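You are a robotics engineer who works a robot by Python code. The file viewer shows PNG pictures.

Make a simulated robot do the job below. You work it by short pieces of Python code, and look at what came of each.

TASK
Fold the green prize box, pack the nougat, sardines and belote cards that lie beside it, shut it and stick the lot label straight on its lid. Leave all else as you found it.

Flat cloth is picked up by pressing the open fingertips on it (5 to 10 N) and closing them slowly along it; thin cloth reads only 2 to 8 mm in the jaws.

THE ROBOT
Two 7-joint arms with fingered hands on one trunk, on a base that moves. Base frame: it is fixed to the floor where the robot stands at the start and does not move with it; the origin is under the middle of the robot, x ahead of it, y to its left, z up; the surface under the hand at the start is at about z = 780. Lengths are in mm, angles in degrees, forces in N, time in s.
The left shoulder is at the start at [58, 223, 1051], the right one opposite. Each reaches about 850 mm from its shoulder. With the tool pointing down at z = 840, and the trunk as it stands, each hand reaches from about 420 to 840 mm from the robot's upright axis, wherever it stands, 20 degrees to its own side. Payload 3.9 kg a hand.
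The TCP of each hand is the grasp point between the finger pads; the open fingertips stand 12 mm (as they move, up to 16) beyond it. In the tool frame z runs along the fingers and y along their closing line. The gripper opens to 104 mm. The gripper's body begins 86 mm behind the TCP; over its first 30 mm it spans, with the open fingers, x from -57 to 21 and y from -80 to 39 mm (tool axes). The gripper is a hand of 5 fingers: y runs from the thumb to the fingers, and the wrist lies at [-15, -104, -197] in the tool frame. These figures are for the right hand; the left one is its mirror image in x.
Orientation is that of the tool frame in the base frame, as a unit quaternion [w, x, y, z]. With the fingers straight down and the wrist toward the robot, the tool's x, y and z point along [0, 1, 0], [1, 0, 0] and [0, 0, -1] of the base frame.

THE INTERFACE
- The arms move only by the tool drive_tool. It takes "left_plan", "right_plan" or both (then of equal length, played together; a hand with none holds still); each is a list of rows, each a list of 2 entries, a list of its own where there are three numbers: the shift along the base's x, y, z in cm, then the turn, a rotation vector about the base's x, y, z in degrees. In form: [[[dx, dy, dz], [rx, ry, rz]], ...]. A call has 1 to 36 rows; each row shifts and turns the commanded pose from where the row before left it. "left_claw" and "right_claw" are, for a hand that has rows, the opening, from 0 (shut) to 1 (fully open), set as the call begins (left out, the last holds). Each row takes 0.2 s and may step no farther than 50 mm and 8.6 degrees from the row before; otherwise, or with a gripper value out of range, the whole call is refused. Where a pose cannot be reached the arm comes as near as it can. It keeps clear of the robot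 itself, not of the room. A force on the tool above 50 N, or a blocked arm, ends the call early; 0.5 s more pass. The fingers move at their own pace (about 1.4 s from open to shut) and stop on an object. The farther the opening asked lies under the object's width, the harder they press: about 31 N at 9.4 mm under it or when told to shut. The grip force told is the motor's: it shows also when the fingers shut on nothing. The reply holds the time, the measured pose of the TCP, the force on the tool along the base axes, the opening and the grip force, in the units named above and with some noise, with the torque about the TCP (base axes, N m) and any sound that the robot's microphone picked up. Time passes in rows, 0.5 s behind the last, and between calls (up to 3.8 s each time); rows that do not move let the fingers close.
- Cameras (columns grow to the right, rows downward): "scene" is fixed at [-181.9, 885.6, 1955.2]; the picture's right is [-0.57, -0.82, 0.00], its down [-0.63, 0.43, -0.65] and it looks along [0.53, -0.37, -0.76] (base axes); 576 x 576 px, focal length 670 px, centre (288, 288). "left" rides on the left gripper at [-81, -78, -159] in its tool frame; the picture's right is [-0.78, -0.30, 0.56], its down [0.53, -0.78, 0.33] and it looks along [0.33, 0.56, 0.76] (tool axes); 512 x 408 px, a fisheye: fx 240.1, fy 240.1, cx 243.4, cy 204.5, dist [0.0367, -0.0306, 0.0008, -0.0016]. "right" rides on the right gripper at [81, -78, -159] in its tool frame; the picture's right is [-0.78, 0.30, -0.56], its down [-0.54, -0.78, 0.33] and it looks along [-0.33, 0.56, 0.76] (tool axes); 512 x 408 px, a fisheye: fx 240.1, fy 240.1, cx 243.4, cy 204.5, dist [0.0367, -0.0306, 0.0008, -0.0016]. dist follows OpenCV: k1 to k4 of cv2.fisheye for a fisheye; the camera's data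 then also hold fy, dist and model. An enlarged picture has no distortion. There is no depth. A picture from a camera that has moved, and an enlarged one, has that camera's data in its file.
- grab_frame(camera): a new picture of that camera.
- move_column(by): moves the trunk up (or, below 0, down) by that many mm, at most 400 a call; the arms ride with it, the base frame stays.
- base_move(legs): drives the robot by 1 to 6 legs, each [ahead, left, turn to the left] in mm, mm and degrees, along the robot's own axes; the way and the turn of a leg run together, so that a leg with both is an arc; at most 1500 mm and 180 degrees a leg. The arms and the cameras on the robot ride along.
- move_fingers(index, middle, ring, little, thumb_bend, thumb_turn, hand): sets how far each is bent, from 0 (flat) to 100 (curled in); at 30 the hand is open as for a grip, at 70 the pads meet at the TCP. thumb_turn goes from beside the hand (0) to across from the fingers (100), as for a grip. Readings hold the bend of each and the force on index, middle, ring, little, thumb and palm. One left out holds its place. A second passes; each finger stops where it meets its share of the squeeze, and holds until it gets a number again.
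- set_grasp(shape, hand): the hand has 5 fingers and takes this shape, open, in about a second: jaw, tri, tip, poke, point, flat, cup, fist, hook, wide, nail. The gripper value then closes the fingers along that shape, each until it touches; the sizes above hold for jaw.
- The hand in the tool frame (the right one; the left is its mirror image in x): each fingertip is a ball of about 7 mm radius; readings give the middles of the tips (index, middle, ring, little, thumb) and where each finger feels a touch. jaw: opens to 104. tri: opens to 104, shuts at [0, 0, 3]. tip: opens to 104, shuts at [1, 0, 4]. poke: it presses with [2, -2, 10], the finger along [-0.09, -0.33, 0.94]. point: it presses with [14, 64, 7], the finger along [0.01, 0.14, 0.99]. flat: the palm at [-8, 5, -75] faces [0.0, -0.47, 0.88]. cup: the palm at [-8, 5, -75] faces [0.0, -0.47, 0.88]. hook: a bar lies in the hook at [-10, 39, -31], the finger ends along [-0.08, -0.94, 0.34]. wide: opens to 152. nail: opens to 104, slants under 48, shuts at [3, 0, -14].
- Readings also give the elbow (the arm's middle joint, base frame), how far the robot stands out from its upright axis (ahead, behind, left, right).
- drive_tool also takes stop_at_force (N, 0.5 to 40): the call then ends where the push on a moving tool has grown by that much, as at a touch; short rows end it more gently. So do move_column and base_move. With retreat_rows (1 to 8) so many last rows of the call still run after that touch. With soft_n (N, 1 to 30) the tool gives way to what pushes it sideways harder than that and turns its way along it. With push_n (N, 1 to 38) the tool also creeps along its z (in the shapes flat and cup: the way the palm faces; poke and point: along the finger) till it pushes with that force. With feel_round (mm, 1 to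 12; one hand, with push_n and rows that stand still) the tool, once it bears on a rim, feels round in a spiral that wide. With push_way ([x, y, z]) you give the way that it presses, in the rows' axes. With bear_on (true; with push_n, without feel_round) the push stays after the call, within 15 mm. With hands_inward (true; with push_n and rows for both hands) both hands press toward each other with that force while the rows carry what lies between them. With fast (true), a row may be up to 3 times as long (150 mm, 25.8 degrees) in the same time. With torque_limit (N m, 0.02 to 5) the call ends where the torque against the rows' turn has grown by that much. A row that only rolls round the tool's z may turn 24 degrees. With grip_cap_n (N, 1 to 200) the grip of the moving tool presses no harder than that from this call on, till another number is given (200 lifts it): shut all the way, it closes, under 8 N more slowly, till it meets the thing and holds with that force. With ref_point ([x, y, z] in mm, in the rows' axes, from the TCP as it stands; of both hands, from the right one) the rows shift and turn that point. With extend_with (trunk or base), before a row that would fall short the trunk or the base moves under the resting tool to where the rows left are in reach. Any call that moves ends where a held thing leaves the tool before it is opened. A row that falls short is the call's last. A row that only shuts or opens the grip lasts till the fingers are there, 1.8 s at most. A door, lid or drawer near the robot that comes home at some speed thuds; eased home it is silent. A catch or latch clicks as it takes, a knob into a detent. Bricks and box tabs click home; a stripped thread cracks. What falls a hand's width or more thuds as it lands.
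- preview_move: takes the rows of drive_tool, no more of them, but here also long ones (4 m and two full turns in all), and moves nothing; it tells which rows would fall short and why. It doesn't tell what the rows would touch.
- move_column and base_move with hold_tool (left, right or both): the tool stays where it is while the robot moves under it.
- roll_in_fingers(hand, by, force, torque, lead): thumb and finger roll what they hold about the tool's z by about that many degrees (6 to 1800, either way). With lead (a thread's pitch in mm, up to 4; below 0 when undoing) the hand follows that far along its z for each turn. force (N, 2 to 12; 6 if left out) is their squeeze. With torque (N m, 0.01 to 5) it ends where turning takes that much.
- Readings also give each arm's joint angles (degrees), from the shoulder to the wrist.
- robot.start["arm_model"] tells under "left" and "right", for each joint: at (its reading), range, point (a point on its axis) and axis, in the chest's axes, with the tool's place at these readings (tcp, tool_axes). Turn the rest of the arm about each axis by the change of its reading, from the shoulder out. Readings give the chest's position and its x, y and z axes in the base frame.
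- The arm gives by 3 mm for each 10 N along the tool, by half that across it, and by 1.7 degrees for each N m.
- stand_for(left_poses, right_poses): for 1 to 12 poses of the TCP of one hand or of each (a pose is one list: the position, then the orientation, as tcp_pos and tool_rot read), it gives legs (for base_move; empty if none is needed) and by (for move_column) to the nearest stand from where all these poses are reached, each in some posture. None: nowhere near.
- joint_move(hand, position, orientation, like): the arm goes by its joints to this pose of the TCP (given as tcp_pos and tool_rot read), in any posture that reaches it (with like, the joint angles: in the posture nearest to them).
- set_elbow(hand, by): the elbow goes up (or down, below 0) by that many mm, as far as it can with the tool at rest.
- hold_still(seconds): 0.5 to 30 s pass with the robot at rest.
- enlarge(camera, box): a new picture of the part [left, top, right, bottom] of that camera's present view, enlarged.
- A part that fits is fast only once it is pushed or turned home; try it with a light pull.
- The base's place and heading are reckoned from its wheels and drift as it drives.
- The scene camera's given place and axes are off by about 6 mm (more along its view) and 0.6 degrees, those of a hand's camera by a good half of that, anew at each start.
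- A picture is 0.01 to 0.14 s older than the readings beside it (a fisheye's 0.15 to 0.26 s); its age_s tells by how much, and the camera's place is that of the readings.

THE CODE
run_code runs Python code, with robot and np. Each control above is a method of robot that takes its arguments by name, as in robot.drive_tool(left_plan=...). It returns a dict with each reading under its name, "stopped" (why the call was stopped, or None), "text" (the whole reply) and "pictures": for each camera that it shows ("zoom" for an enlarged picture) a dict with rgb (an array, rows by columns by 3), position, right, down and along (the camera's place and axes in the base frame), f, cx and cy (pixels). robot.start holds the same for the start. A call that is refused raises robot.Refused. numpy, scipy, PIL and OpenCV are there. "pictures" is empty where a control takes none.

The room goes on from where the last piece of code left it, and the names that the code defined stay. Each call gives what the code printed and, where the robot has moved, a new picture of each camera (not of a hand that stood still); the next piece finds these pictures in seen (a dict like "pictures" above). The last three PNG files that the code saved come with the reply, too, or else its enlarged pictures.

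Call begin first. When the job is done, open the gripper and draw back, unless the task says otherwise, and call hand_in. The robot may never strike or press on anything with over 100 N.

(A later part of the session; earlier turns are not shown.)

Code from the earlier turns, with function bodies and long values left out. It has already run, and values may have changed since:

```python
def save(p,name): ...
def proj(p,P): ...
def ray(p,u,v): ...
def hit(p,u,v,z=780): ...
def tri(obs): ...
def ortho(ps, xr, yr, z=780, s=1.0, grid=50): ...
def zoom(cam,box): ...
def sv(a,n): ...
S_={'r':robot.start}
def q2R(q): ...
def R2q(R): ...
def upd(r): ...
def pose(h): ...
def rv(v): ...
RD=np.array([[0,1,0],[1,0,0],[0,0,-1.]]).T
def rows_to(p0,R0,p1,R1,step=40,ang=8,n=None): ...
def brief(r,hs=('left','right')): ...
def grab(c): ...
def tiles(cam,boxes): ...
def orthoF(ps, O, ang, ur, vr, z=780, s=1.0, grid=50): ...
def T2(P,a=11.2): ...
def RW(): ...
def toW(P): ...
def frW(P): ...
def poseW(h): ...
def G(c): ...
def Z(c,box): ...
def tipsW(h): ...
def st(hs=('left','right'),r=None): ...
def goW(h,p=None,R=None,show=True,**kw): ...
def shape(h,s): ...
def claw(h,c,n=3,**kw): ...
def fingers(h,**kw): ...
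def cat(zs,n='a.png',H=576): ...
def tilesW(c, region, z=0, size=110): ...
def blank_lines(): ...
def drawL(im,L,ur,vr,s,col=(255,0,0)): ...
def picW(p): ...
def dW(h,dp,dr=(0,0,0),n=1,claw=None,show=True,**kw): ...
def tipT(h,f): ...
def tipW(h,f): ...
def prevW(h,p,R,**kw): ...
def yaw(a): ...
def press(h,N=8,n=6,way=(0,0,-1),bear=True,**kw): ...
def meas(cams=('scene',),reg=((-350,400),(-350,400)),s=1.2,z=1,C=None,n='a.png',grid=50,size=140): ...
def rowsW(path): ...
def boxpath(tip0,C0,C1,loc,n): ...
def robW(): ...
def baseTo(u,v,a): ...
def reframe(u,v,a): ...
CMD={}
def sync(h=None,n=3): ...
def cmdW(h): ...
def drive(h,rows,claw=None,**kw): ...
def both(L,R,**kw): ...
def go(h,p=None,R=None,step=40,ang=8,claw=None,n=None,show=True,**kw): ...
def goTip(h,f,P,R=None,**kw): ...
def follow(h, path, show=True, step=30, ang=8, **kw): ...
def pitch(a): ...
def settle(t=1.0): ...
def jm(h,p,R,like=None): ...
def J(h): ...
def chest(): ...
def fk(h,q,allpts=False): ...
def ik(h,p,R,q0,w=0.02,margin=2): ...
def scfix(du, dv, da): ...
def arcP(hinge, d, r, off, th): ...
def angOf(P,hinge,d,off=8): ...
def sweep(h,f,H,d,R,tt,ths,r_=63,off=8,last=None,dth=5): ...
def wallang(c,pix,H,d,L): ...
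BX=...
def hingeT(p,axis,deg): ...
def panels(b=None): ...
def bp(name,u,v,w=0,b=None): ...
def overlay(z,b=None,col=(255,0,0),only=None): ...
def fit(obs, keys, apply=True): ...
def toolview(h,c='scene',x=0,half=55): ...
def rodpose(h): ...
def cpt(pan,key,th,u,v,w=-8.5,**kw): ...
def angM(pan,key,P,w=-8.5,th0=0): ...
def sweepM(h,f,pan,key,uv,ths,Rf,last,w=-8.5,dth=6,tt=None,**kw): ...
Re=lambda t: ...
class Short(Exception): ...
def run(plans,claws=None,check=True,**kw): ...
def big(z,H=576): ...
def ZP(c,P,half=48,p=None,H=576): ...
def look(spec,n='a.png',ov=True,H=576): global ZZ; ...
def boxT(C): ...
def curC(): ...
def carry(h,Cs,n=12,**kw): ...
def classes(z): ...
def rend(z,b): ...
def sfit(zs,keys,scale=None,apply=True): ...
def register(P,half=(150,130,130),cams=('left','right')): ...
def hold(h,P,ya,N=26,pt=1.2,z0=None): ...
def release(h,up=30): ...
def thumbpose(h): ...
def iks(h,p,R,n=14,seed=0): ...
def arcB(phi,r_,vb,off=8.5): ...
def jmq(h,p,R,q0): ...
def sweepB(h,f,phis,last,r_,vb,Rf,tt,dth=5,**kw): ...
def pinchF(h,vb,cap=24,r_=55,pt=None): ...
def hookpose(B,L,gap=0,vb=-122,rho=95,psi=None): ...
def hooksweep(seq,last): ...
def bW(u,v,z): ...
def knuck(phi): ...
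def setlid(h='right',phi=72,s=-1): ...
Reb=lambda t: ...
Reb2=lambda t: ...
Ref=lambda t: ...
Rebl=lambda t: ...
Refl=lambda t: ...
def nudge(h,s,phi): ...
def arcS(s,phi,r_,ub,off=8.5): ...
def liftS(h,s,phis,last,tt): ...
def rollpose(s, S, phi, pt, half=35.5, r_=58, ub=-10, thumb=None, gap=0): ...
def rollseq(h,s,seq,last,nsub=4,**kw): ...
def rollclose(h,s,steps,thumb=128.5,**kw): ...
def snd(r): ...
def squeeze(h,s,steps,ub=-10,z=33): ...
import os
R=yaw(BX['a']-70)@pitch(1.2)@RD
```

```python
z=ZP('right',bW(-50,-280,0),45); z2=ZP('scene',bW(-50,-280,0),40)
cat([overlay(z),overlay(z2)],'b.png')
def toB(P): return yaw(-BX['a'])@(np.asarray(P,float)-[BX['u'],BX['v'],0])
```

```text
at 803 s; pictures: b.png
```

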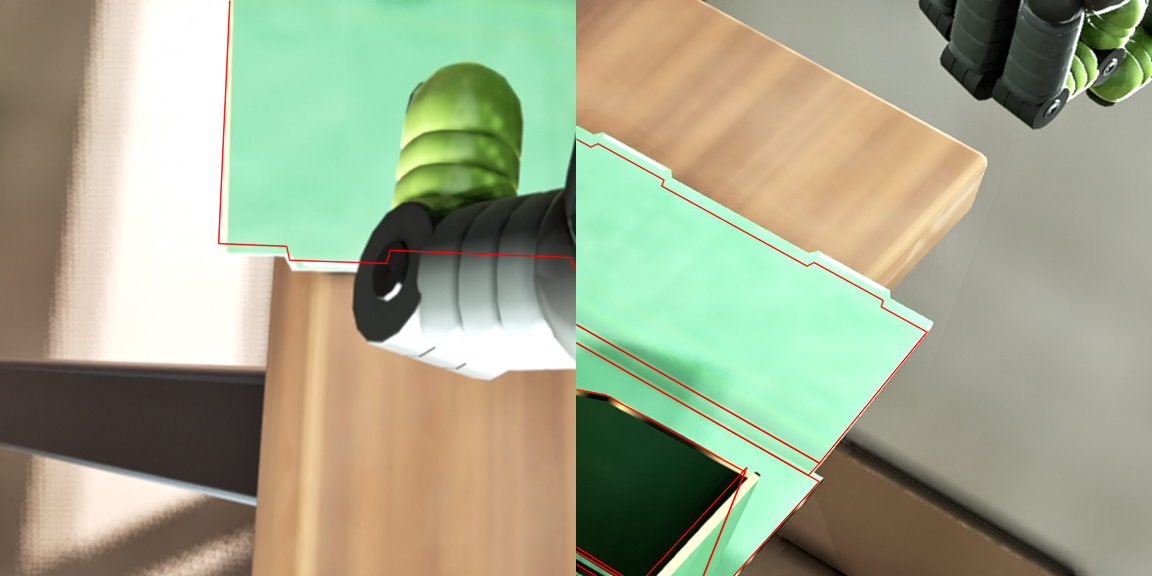

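```python
print(toB(hit(z,316,280,-1)),toB(hit(z,305,570,-1)),toB(hit(z,229,250,2)))
tt=tipT('right','thumb'); print(tt)
R=yaw(BX['a']+50)@pitch(25)@RD
goW('right',bW(-95,-300,40)-R@tt,R,step=25)
goW('right',bW(-95,-275,-13)-R@tt,R,step=20)
J('right')
look([('scene',bW(-50,-270,0),60),('right',bW(-50,-270,0),90)],n='b.png',ov=True)
```

```text
[ -46.89620181 -285.01637625   -1.        ] [ -46.06416592 -343.06769777   -1.        ] [ -70.81050974 -279.33356623    2.        ]
[  0.8 -26.2 -15.2]
t=804.2 stop=None
  r p=[-160.9, -290.2, 36.2] rot=[11.7, -23.7, 49.7] F=[0.1, -0.5, 0.2] op=28.3 ff=[0.0, 0.0, 0.0, 0.0, 0.0, 0.0]
t=805.2 stop=None
  r p=[-161.4, -260.9, -15.6] rot=[11.6, -23.6, 49.9] F=[0.1, 0.1, -0.1] op=28.3 ff=[0.1, 0.0, 0.0, 0.0, 0.1, 0.0]
  j right [19.3, 72.9, -23.3, 104.4, 121.9, -34.4, -60.9] elbow [-548. -500.  166.]
at 805 s; pictures: scene, right, b.png
```

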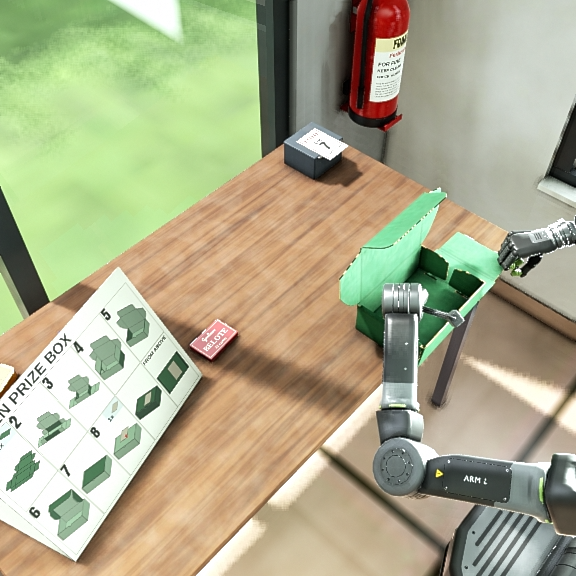

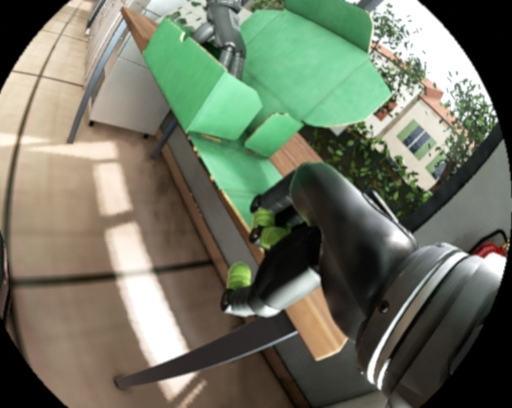

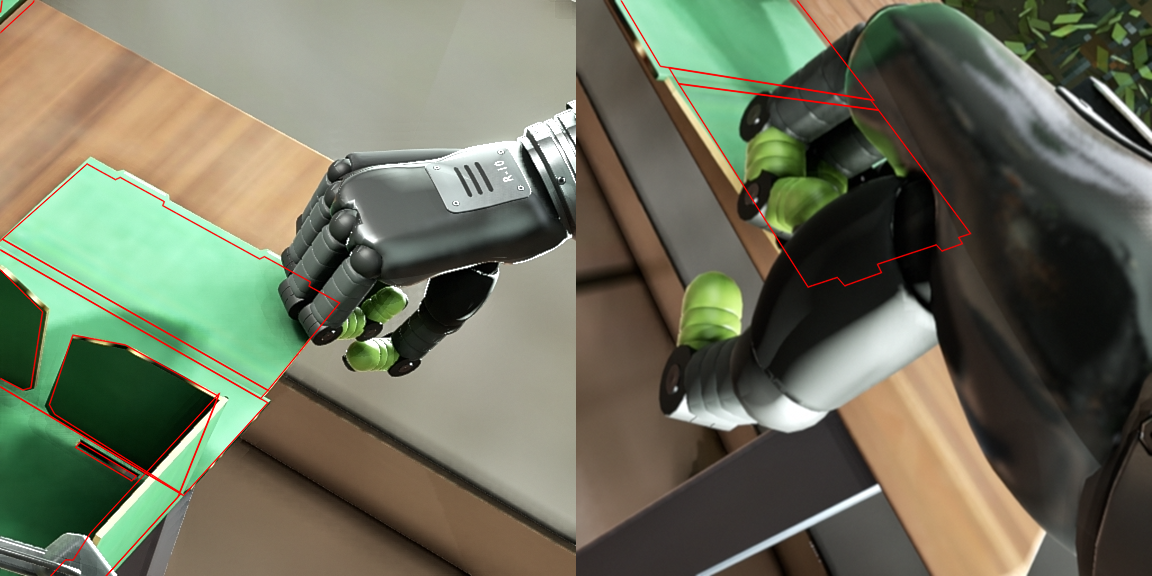

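```python
def liftS2(h,s,phis,last,tt):
    o='left' if h=='right' else 'right'
    for ph in phis:
        ts=np.linspace(last,ph,max(2,int(abs(ph-last)/5)+1))[1:]; last=ph; path=[]
        for t in ts:
            k=np.clip((t-8)/42,0,1); R=yaw(BX['a']-(50+25*k)*s)@pitch(25+5*k)@RD
            path.append((arcS(s,t,147-1*k,-61+6*np.clip((t-8)/42,0,1))-R@tt,R))
        r=follow(h,path,show=False)
        print(ph,r[h+'_finger forces'],(RW().T@np.array(r[h+'_wrist_force'])).round(1),'| o',r[o+'_finger forces'],r[h+'_joint angles'][:3],r['stopped'] or '')
        if r['stopped']: break
goW('right',bW(-61,-267,-13)-R@tt,R,step=10,stop_at_force=5)
liftS2('right',-1,[5,15,30],-1,tt)
look([('scene',bW(-20,-220,50),90),('right',bW(-50,-250,70),110)],n='b.png',ov=False)
```

```text
t=807.1 stop=None
  r p=[-128.0, -253.0, -16.3] rot=[11.6, -23.6, 49.9] F=[-0.1, 0.8, 0.4] op=28.3 ff=[0.1, 0.0, 0.0, 0.1, 0.4, 0.1]
5 [0.1, 0.1, 0.0, 0.0, 0.5, 0.1] [ 0.3  0.9 -0.7] | o [2.8, 2.9, 0.0, 0.0, 17.7, 0.1] [30.6, 67.8, -27.7] 
15 [0.1, 0.0, 0.0, 0.0, 0.8, 0.1] [-0.3  0.4 -1.1] | o [2.7, 2.9, 0.0, 0.0, 17.3, 0.1] [33.6, 67.4, -26.1] 
30 [0.0, 0.0, 0.0, 0.0, 1.1, 0.0] [-0.6 -1.1 -1.6] | o [2.6, 2.8, 0.1, 0.0, 17.7, 0.0] [41.5, 64.5, -27.2]
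at 810 s; pictures: scene, right, b.png
```

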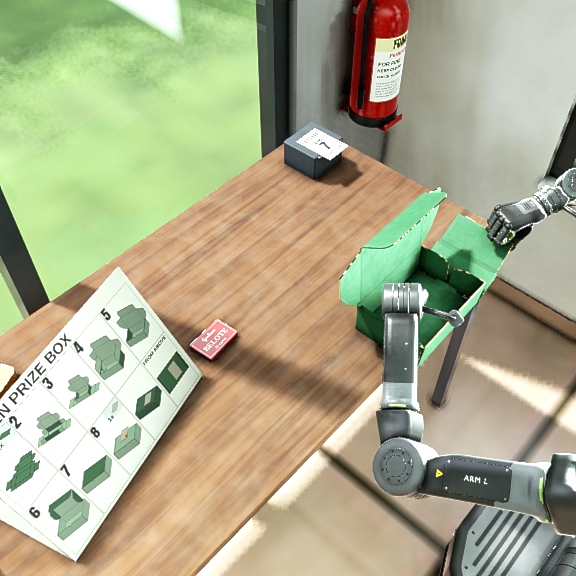

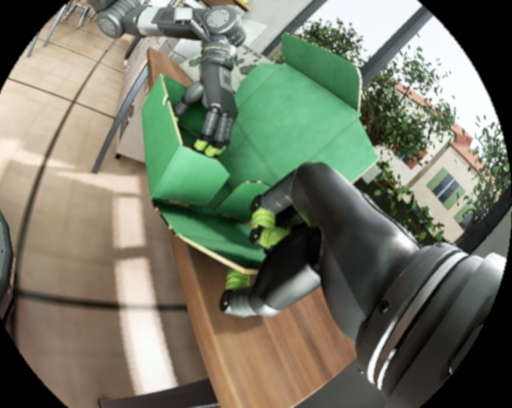

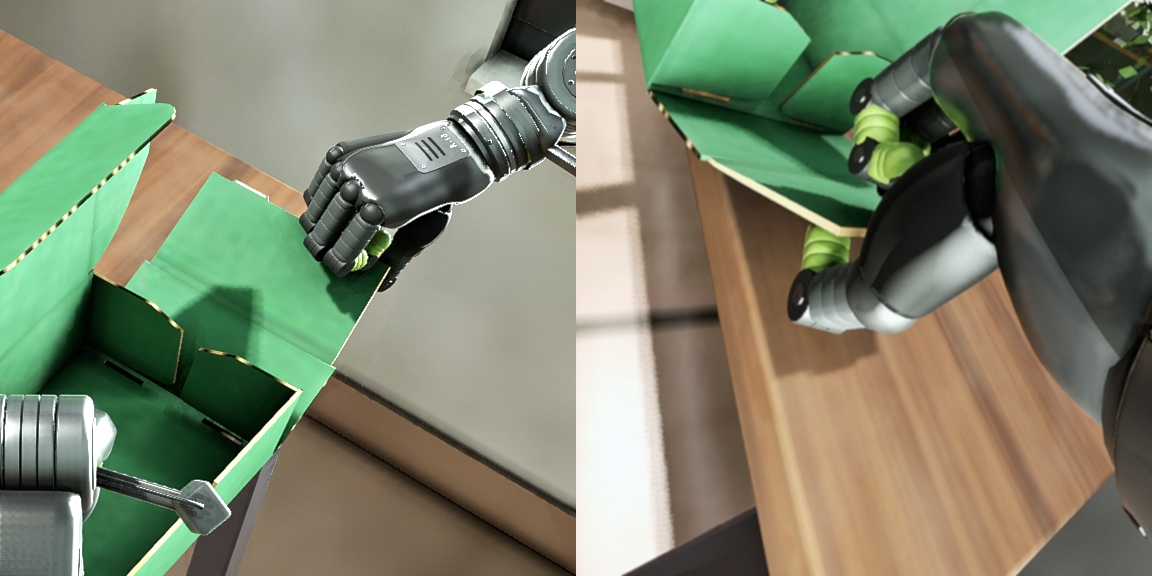

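```python
liftS2('right',-1,[45,60,75,88],30,tt)
look([('scene',bW(-20,-160,70),90),('right',bW(-30,-140,90),120),('left',bW(0,-120,70),120)],n='b.png',ov=False)
```

```text
45 [0.0, 0.0, 0.0, 0.0, 0.9, 0.0] [ 0.3 -0.2 -1.1] | o [2.6, 3.1, 0.0, 0.0, 17.8, 0.0] [48.9, 59.8, -28.1] 
60 [0.1, 0.0, 0.0, 0.0, 1.0, 0.0] [-0.1 -0.8 -1.8] | o [2.7, 3.0, 0.1, 0.0, 18.1, 0.1] [53.7, 56.8, -29.5] 
75 [0.0, 0.1, 0.1, 0.1, 0.8, 0.0] [ 0.1 -0.6  0.1] | o [2.5, 2.8, 0.0, 0.0, 18.2, 0.1] [56.9, 54.2, -31.5] 
88 [0.1, 0.0, 0.0, 0.0, 0.8, 0.0] [ 1.  -1.9  0.1] | o [2.7, 2.8, 0.1, 0.1, 18.2, 0.0] [60.0, 52.2, -34.7]
at 814 s; pictures: scene, right, b.png
```

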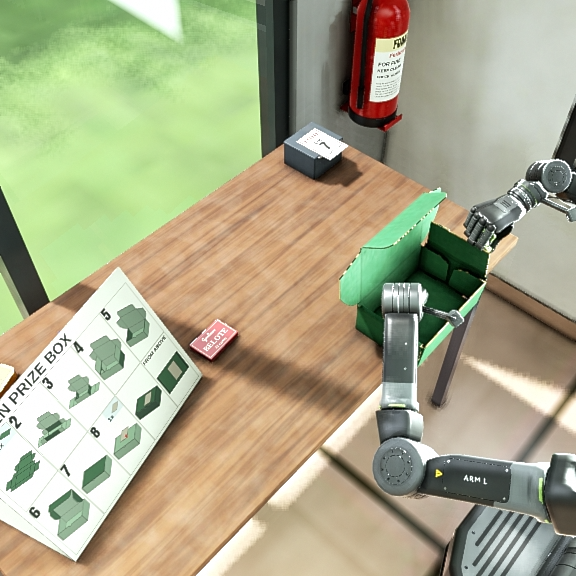

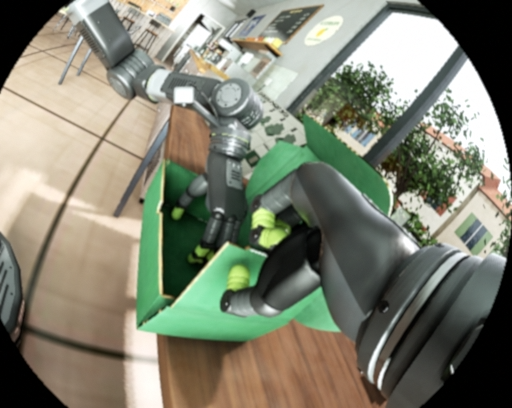

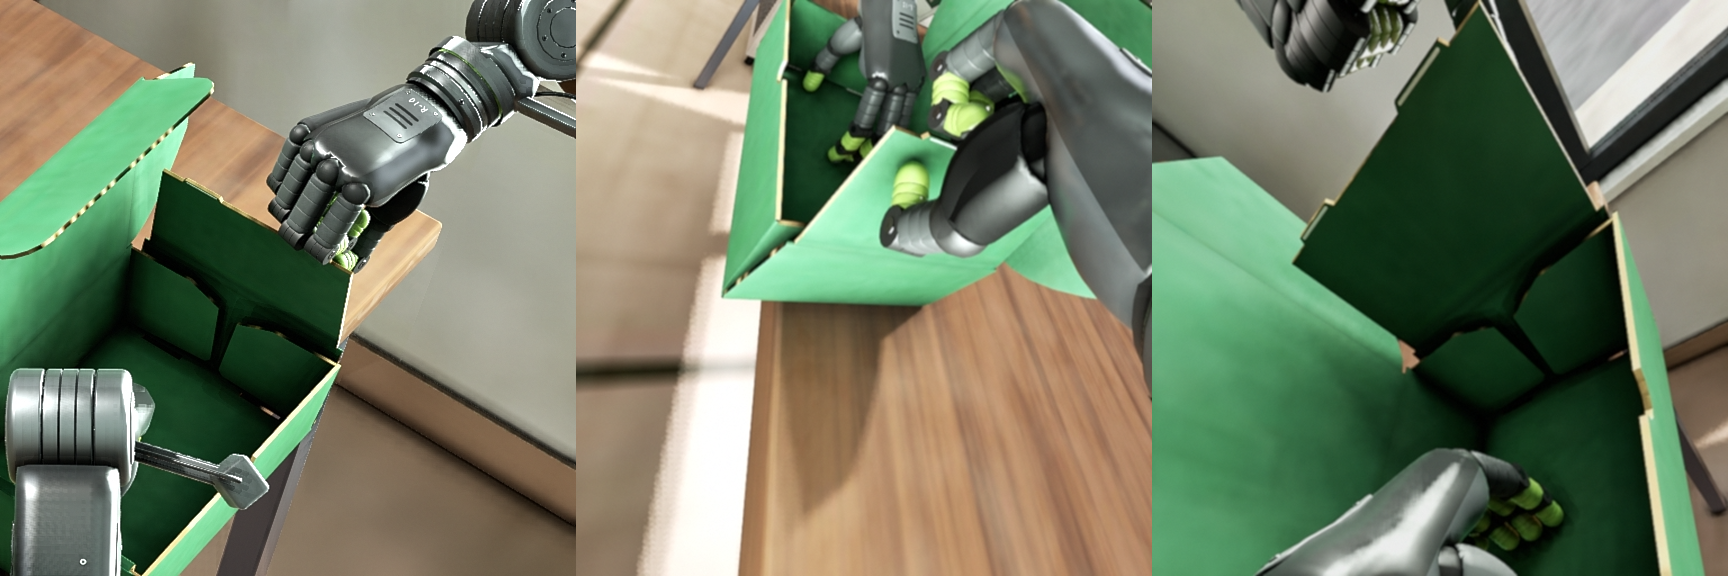

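```python
R=yaw(BX['a']+75)@pitch(30)@RD
follow('right',[(arcS(-1,t,146,-55)-R@tt,R) for t in (80,70,60,50,42)]+[(bW(-55,-275,95)-R@tt,R),(bW(-55,-310,110)-R@tt,R)])
BX['SR']=45
shape('right','jaw'); claw('right',0.55,5)
look([('scene',bW(-20,-160,70),90),('right',bW(-10,-170,60),110),('left',bW(0,-150,70),120)],n='b.png',ov=True)
sfit(ZZ,['SR'],scale=(4,2))
seqA=[(45,0,52,60),(60,3,47,60),(75,6,41,59),(90,8,35,58),(90,25,30,58),(90,45,25,58)]
for a in [(40,0,53,60)]+seqA: print(a,toB(rollpose(-1,*a[:3],r_=a[3])[0]).round(1),rollpose(-1,*a[:3],r_=a[3])[2])
J('right')
```

```text
t=816.0 stop=None
  r p=[-135.3, -291.8, 108.5] rot=[20.2, -25.7, 73.7] F=[-0.3, 0.6, 0.5] op=28.7 ff=[0.0, 0.0, 0.0, 0.1, 0.0, 0.0]
{'SR': 42.5} miss 3907.0
(40, 0, 53, 60) [ -10.  -256.3   45.3] {'r': 60, 'thumb': [275.0, 14.0], 'ball': 1}
(45, 0, 52, 60) [ -10.  -249.2   55.5] {'r': 60, 'thumb': [268.5, 24.5], 'ball': 1}
(60, 3, 47, 60) [ -10.  -222.    84.4] {'r': 60, 'thumb': [243.8, 55.2], 'ball': 1}
(75, 6, 41, 59) [ -10.  -188.7  103.3] {'r': 59, 'thumb': [213.3, 76.5], 'ball': 1}
(90, 8, 35, 58) [ -10.  -151.7  126. ] {'r': 58, 'thumb': [178.8, 101.9], 'ball': 0}
(90, 25, 30, 58) [ -10.  -134.8  126.3] {'r': 58, 'thumb': [163.9, 104.7], 'ball': 0}
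(90, 45, 25, 58) [ -10.  -116.6  119.8] {'r': 58, 'thumb': [147.3, 100.8], 'ball': 0}
  j right [51.0, 61.4, -24.2, 79.5, 128.0, -81.3, -69.3] elbow [-458. -473.  157.]
at 819 s; pictures: scene, right, b.png
```

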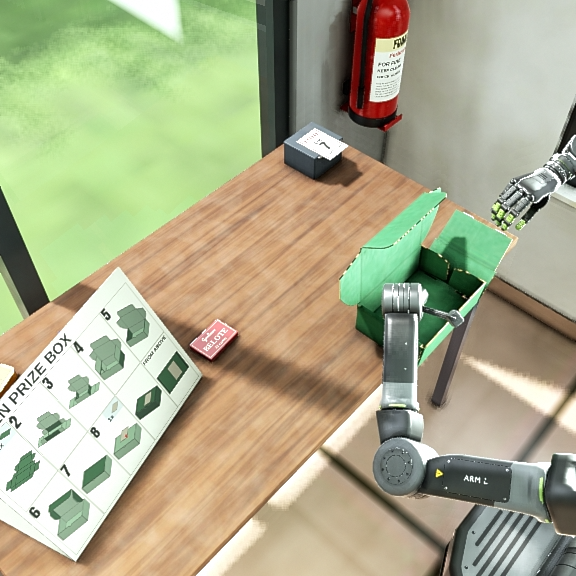

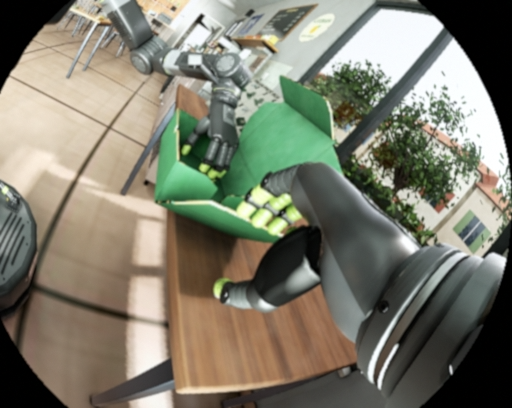

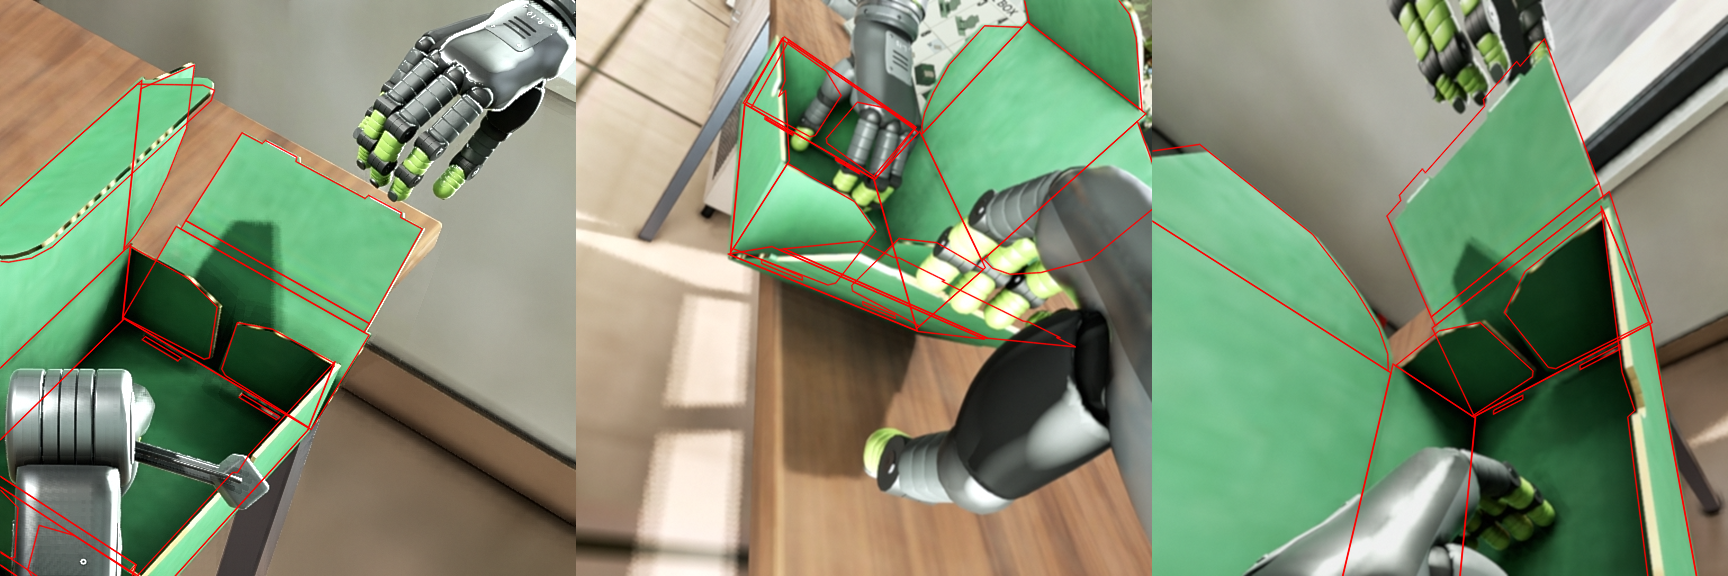

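```python
p,R,_=rollpose(-1,42,0,53,r_=60)
goW('right',p+np.array([0,-55,25]),R,step=20); J('right')
goW('right',p+np.array([0,-12,0]),R,step=12,stop_at_force=6)
last=rollseq('right',-1,seqA[:4],(42,0,53,60))
look([('scene',bW(-20,-120,70),90),('right',bW(-10,-120,80),120),('left',bW(0,-120,70),120)],n='b.png',ov=False)
```

```text
Traceback (most recent call last):
  File "code12", line 27, in goW
    r=go(h,None if p is None else frW(p),None if R is None else RW()@R,show=False,**kw)
  File "code28", line 34, in go
    r=drive(h,rows[:36],claw,**kw); rows=rows[36:]
  File "code28", line 27, in drive
    def drive(h,rows,claw=None,**kw): return run({h:rows},{h:claw},**kw)
                                             ~~~^^^^^^^^^^^^^^^^^^^^^^^^
  File "code41", line 7, in run
    if 'fall short' in t: raise Short(' | '.join(l for l in t.split('\n') if 'short' in l))
                          ^^^^^^^^^^^^^^^^^^^^^^^^^^^^^^^^^^^^^^^^^^^^^^^^^^^^^^^^^^^^^^^^^
Short: right hand would fall short: row 4 (row 4: joint 6 at its end (1 is at the shoulder); short by 4.0 mm and 2.0 degrees; the last pose is in reach with the trunk moved by -100.0 mm; with extend_with the robot looks for a place from which the rows are in reach)
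at 819 s; pictures: scene
```

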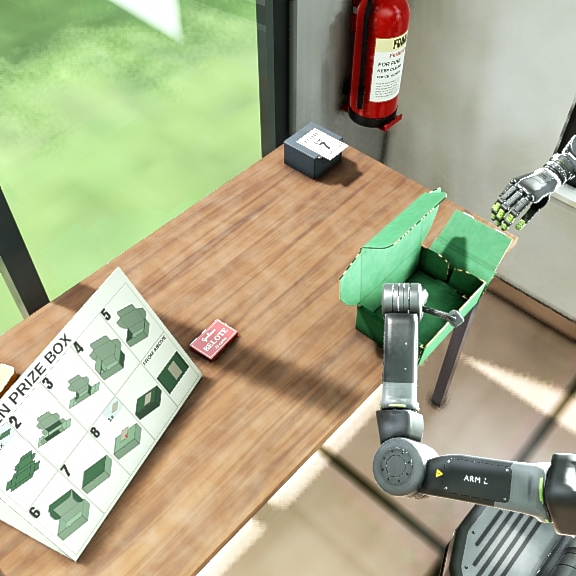

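```python
def prev(h,path,step=30,ang=8):
    p0,R0=CMD[h]; rows=[]
    for p,R in path:
        p1,R1=frW(p),RW()@R; rows+=rows_to(p0,R0,p1,R1,step,ang); p0,R0=p1,R1
    if len(rows)>36:
        p0,R0=CMD[h]; rows=[]
        for p,R in path:
            p1,R1=frW(p),RW()@R; rows+=rows_to(p0,R0,p1,R1,1e4,170); p0,R0=p1,R1
    t=robot.preview_move(**{h+'_plan':rows[:36]})['text']
    return [l for l in t.split('\n') if 'short' in l] or 'ok'
for dy in (0,8,15,22):
    path=[]
    p,R,_=rollpose(-1,42,0,53,r_=60); Y=yaw(-dy)
    path=[(p+[0,-45,22],Y@R),(p+[0,-12,0],Y@R)]+[(rollpose(-1,*a[:3],r_=a[3])[0],yaw(-dy*k)@rollpose(-1,*a[:3],r_=a[3])[1]) for a,k in zip(seqA,(1,.7,.4,0,0,0))]
    print(dy,prev('right',path))
```

```text
0 ok
8 ok
15 ok
22 ok
at 819 s; pictures: scene
```

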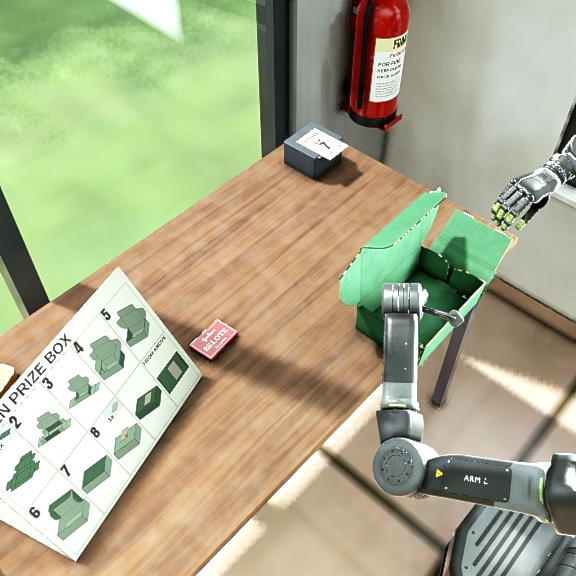

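```python
p,R,_=rollpose(-1,42,0,53,r_=60); Y=yaw(-8)
goW('right',p+np.array([0,-45,20]),Y@R,step=20); J('right')
goW('right',p+np.array([0,-12,0]),yaw(-4)@R,step=12,stop_at_force=6)
last=rollseq('right',-1,seqA[:4],(42,0,53,60))
look([('scene',bW(-20,-120,70),90),('right',bW(-10,-120,80),120),('left',bW(0,-120,70),120)],n='b.png',ov=False)
```

```text
t=820.6 stop=None
  r p=[-95.0, -308.4, 66.6] rot=[38.4, -43.4, 76.4] F=[-1.0, 0.7, -0.3] op=56.8 ff=[0.0, 0.0, 0.1, 0.1, 0.1, 0.1]
  j right [59.8, 43.4, -22.9, 38.5, 134.7, -103.8, -91.9] elbow [-385. -405.  124.]
t=822.7 stop=None
  r p=[-96.7, -276.0, 46.7] rot=[40.4, -42.1, 79.8] F=[-0.1, -0.6, 0.7] op=56.8 ff=[0.0, 0.0, 0.0, 0.0, 0.1, 0.1]
(45, 0, 52, 60) [0.0, 0.1, 0.0, 0.0, 0.0, 0.0] [-0.6  0.4  0.4] | o [2.3, 2.7, 0.0, 0.1, 18.8, 0.0] 
(60, 3, 47, 60) [0.0, 0.3, 0.0, 0.0, 0.0, 0.1] [-0.8  0.7  0.4] | o [2.7, 3.0, 0.0, 0.1, 18.1, 0.0] 
(75, 6, 41, 59) [0.0, 0.7, 0.0, 0.0, 0.1, 0.1] [-0.2  0.4 -0.8] | o [2.5, 3.0, 0.0, 0.0, 18.3, 0.0] 
(90, 8, 35, 58) [0.1, 0.8, 0.0, 0.0, 0.1, 0.0] [ 0.   0.2 -0.7] | o [2.4, 3.0, 0.0, 0.0, 18.5, 0.0]
at 828 s; pictures: scene, right, b.png
```

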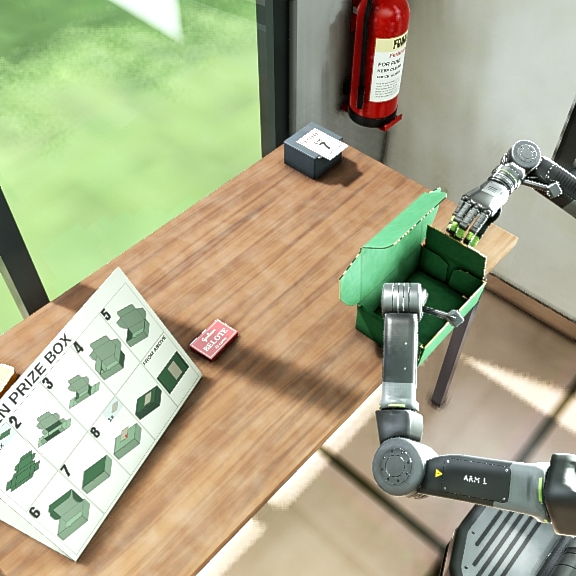

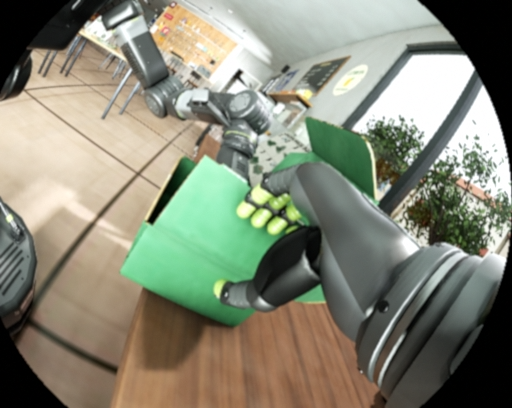

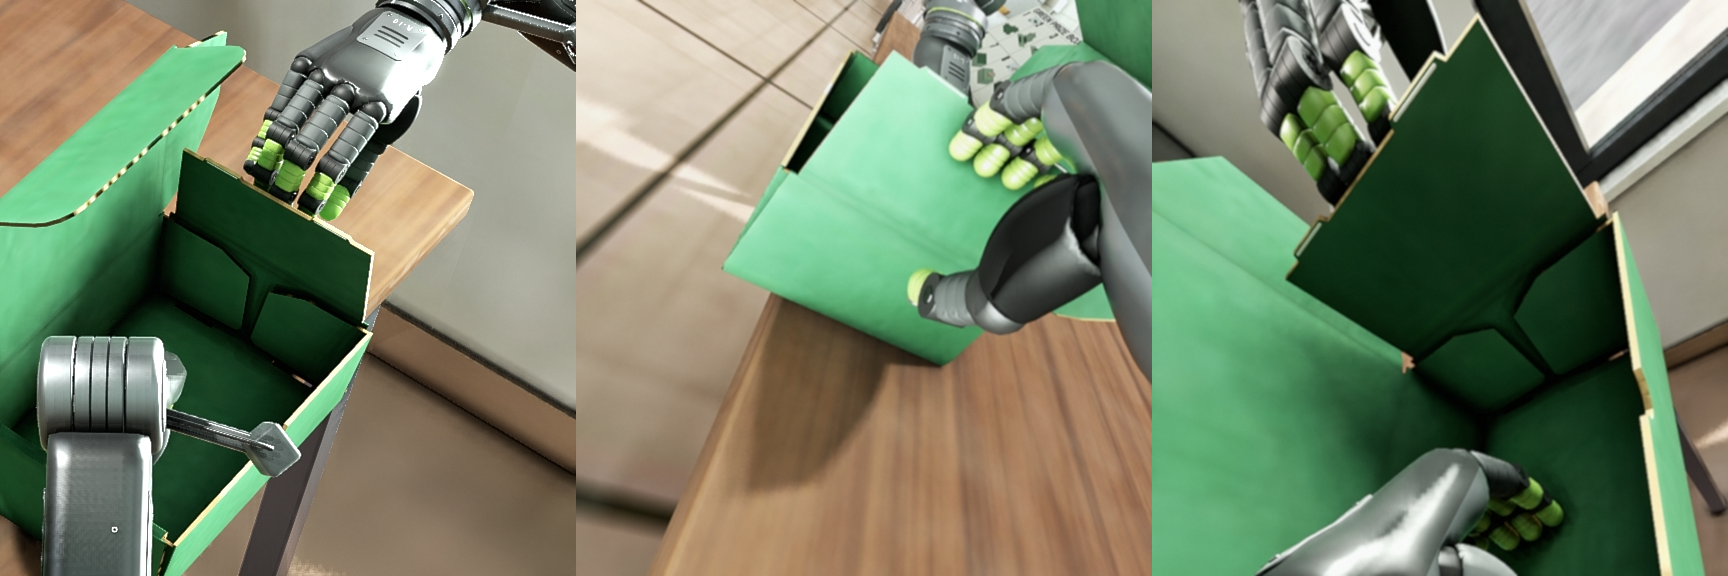

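```python
last=rollseq('right',-1,seqA[4:]+[(90,58,22,58),(90,70,20,59),(90,80,17,58),(90,90,14,56.3)],last)
look([('scene',bW(-20,-100,70),90),('right',bW(-10,-110,70),120),('left',bW(0,-100,70),120)],n='b.png',ov=False)
```

```text
(90, 25, 30, 58) [1.6, 0.4, 0.0, 0.1, 0.1, 0.0] [ 1.1 -2.4  0.8] | o [2.4, 3.1, 0.1, 0.0, 18.3, 0.0] 
(90, 45, 25, 58) [2.2, 0.0, 0.1, 0.0, 0.0, 0.0] [ 0.7 -1.4  0.8] | o [2.4, 2.8, 0.0, 0.1, 18.4, 0.1] 
(90, 58, 22, 58) [1.8, 0.1, 0.0, 0.1, 0.0, 0.1] [ 0.3 -1.4  2.4] | o [2.2, 2.9, 0.0, 0.0, 18.6, 0.0] 
(90, 70, 20, 59) [0.0, 1.6, 0.1, 0.1, 0.0, 0.0] [-0.1 -1.3  1.9] | o [2.3, 3.2, 0.0, 0.0, 18.2, 0.1] 
(90, 80, 17, 58) [0.0, 1.9, 0.0, 0.1, 2.0, 0.0] [ 0.4 -0.9  4.6] | o [2.2, 2.9, 0.1, 0.0, 18.6, 0.1] 
(90, 90, 14, 56.3) [0.1, 1.8, 0.0, 0.0, 2.7, 0.1] [-0.8 -2.4  2.8] | o [2.3, 2.9, 0.0, 0.1, 18.4, 0.1]
at 836 s; pictures: scene, right, b.png
```

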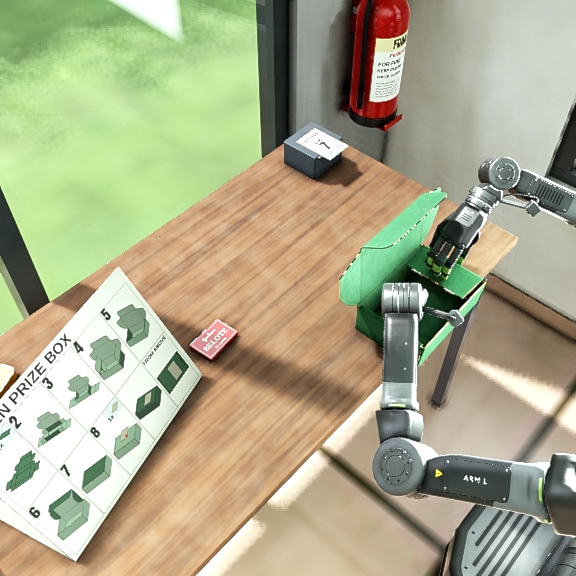

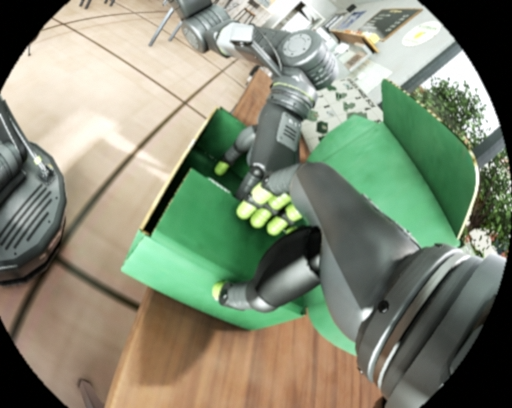

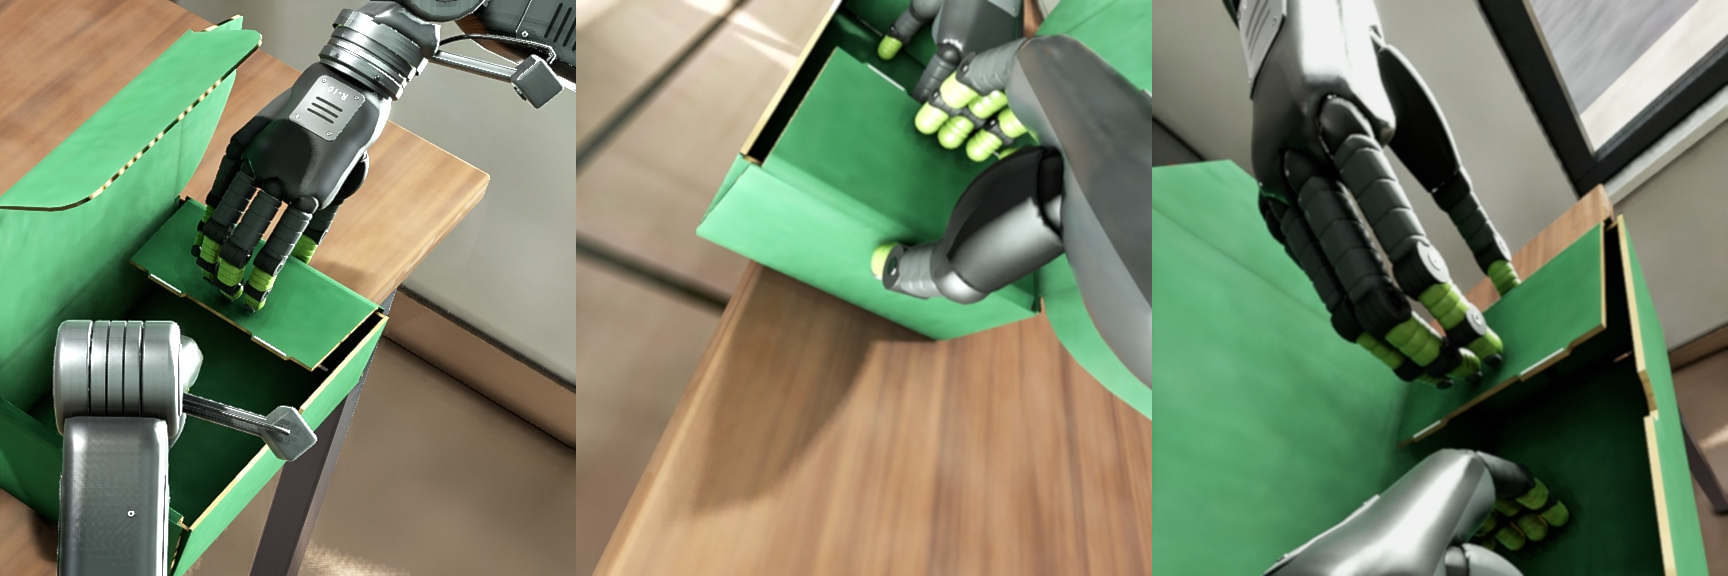

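```python
last=rollseq('right',-1,[(90,100,9,55.5),(90,110,5,56)],last)
r=rollclose('right',-1,[(120,2,0.50),(130,0,0.45),(140,0,0.40),(150,0,0.34),(158,0,0.28),(165,0,0.22)],thumb=130)
look([('scene',bW(-20,-100,50),90),('right',bW(-10,-110,50),120),('left',bW(0,-110,30),90)],n='b.png',ov=False)
```

```text
(90, 100, 9, 55.5) [0.0, 1.8, 0.0, 0.0, 2.6, 0.1] [ 1.1 -2.7  3.4] | o [2.1, 3.0, 0.1, 0.1, 18.6, 0.0] 
(90, 110, 5, 56) [0.1, 1.6, 0.0, 0.1, 2.6, 0.0] [-0.4 -3.2  3.8] | o [2.2, 2.9, 0.0, 0.0, 18.3, 0.0] 
120 0.5 {'r': np.float64(52.8), 'thumb': [130.0, 59.5], 'ball': 0} 45.5 [0.5, 1.1, 0.1, 0.0, 4.4, 0.0] [-0.1 -4.3  4.4] | o [2.2, 2.8, 0.1, 0.0, 18.8, 0.0]  []
130 0.45 {'r': np.float64(51.0), 'thumb': [130.0, 54.0], 'ball': 0} 47.2 [1.3, 0.8, 0.0, 0.0, 0.4, 0.1] [-0.3  0.3  3. ] | o [2.0, 3.2, 0.0, 0.0, 18.5, 0.1]  []
140 0.4 {'r': np.float64(50.7), 'thumb': [130.0, 46.3], 'ball': 0} 39.5 [2.5, 0.3, 0.1, 0.1, 6.2, 0.0] [ 0.1 -2.9  4.6] | o [2.2, 3.0, 0.0, 0.0, 18.2, 0.0]  []
150 0.34 {'r': np.float64(50.8), 'thumb': [130.0, 39.3], 'ball': 0} 34.2 [1.6, 0.0, 0.7, 0.1, 3.1, 0.0] [-0.4 -1.1  4.1] | o [2.1, 3.1, 0.1, 0.1, 18.6, 0.1]  []
158 0.28 {'r': np.float64(49.6), 'thumb': [130.0, 35.7], 'ball': 0} 29.1 [1.8, 0.0, 0.1, 0.0, 5.3, 0.0] [-1.2 -4.4  5.6] | o [1.8, 2.7, 0.1, 0.0, 18.8, 0.0]  []
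165 0.22 {'r': np.float64(46.5), 'thumb': [130.0, 35.4], 'ball': 0} 23.1 [3.3, 0.5, 0.5, 0.0, 7.1, 0.0] [ 1.2 -3.2  1.1] | o [2.2, 2.9, 0.1, 0.1, 18.4, 0.0]  []
at 846 s; pictures: scene, right, b.png
```

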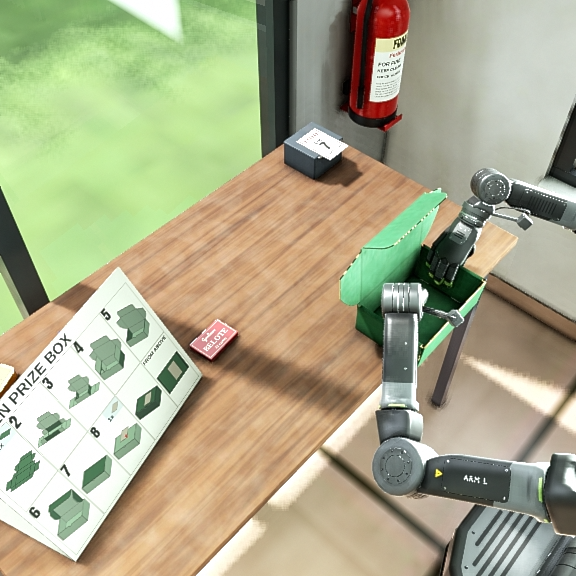

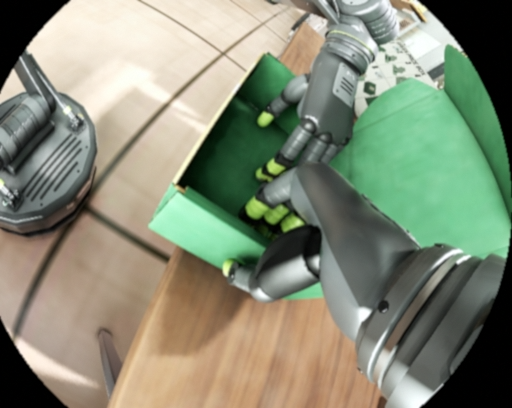

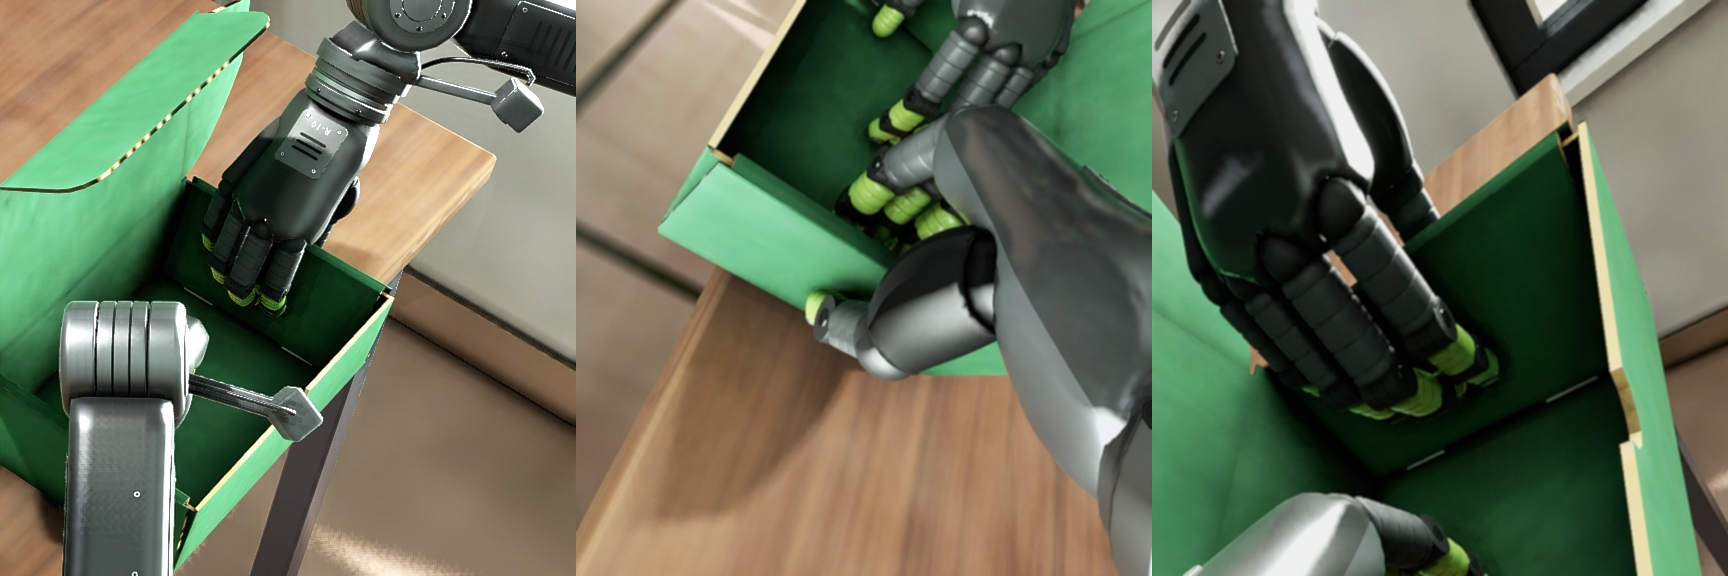

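```python
squeeze('right',-1,[(115.5,0.16),(118.3,0.10),(118.3,0.04)],z=35)
claw('right',0.3,4); print(snd(S_['r']))
R=yaw(BX['a']+90)@RD
goW('right',bW(-10,-118,105),R,step=20); print(snd(S_['r']))
goW('right',bW(-25,-185,125),R,step=20)
BX.update(SR=90,RR=90,IR=90)
look([('scene',bW(0,-60,50),90),('right',bW(0,-60,50),150),('left',bW(0,-110,30),90)],n='b.png',ov=False)
```

```text
115.5 0.16 20.4 [8.4, 2.8, 2.2, 0.1, 12.3, 0.1] [0.1 0.3 6.7] | o [1.6, 2.9, 0.0, 0.0, 19.1, 0.0]  []
118.3 0.1 17.5 [14.7, 6.1, 3.5, 0.0, 19.6, 0.0] [2.1 3.3 6.3] | o [1.2, 3.3, 0.0, 0.0, 19.3, 0.0]  []
118.3 0.04 17.5 [14.2, 5.7, 3.1, 0.1, 18.6, 0.0] [1.1 4.3 6.8] | o [1.3, 3.4, 0.0, 0.0, 18.3, 0.0]  []
[]
t=853.5 stop=None
  r p=[-99.4, -126.3, 103.8] rot=[0.1, -0.4, 91.0] F=[0.4, -0.8, -0.9] op=32.7 ff=[0.1, 0.0, 0.1, 0.0, 0.1, 0.0]
[]
t=854.7 stop=None
  r p=[-115.0, -192.2, 124.9] rot=[0.1, -0.6, 91.0] F=[-0.3, 0.1, -0.2] op=32.7 ff=[0.1, 0.0, 0.1, 0.0, 0.1, 0.0]
at 855 s; pictures: scene, right, b.png
```

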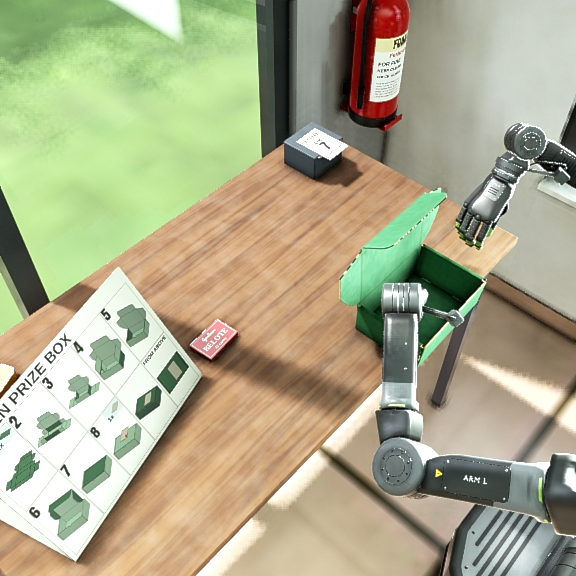

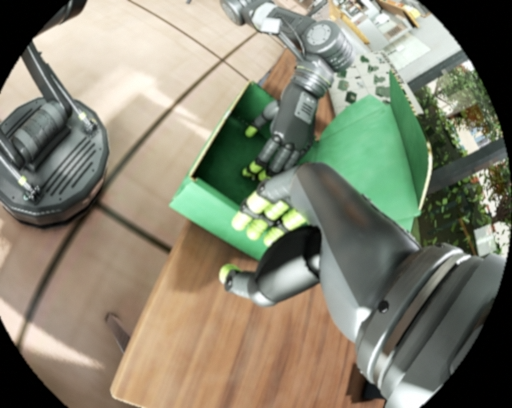

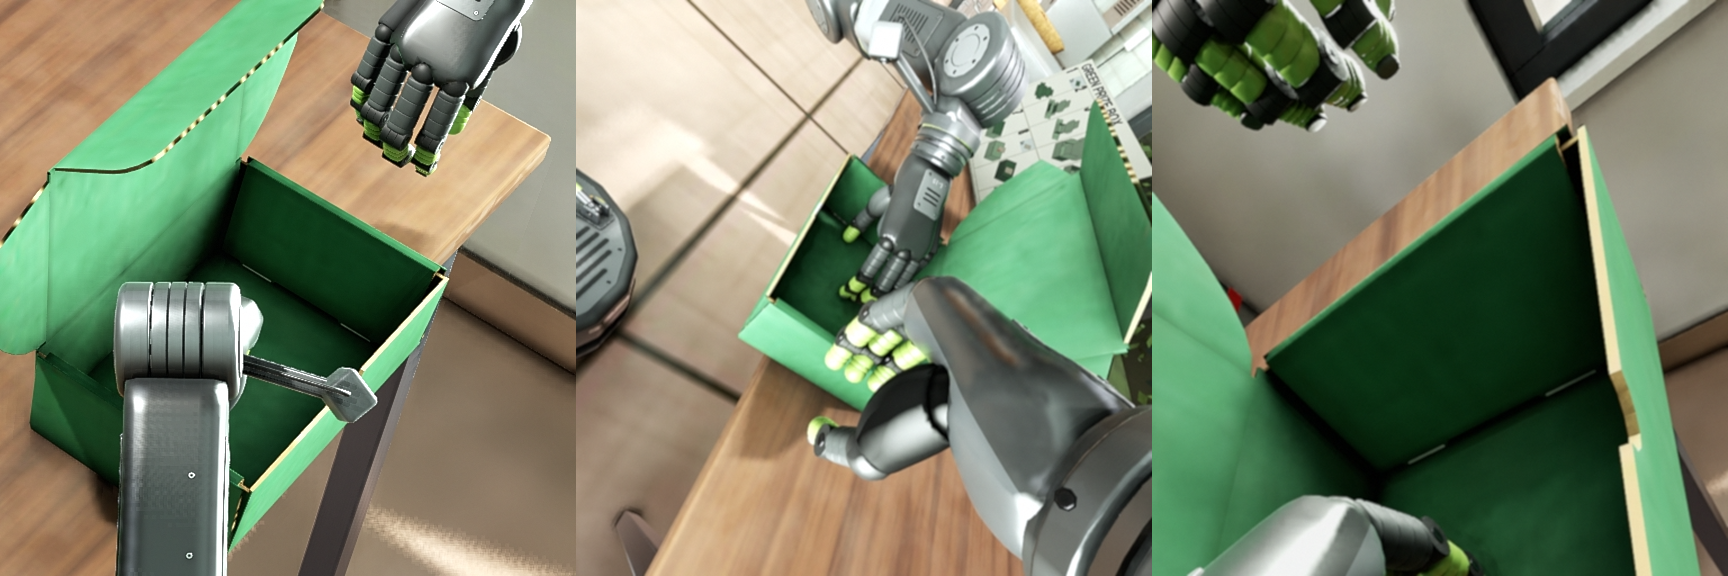

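```python
look([('left',bW(0,-110,10),50),('scene',bW(0,-110,30),40)],n='b.png',ov=False,H=800)
cat([overlay(z) for z in ZZ],'a.png',800)
```

```text
at 855 s; pictures: b.png, a.png
```

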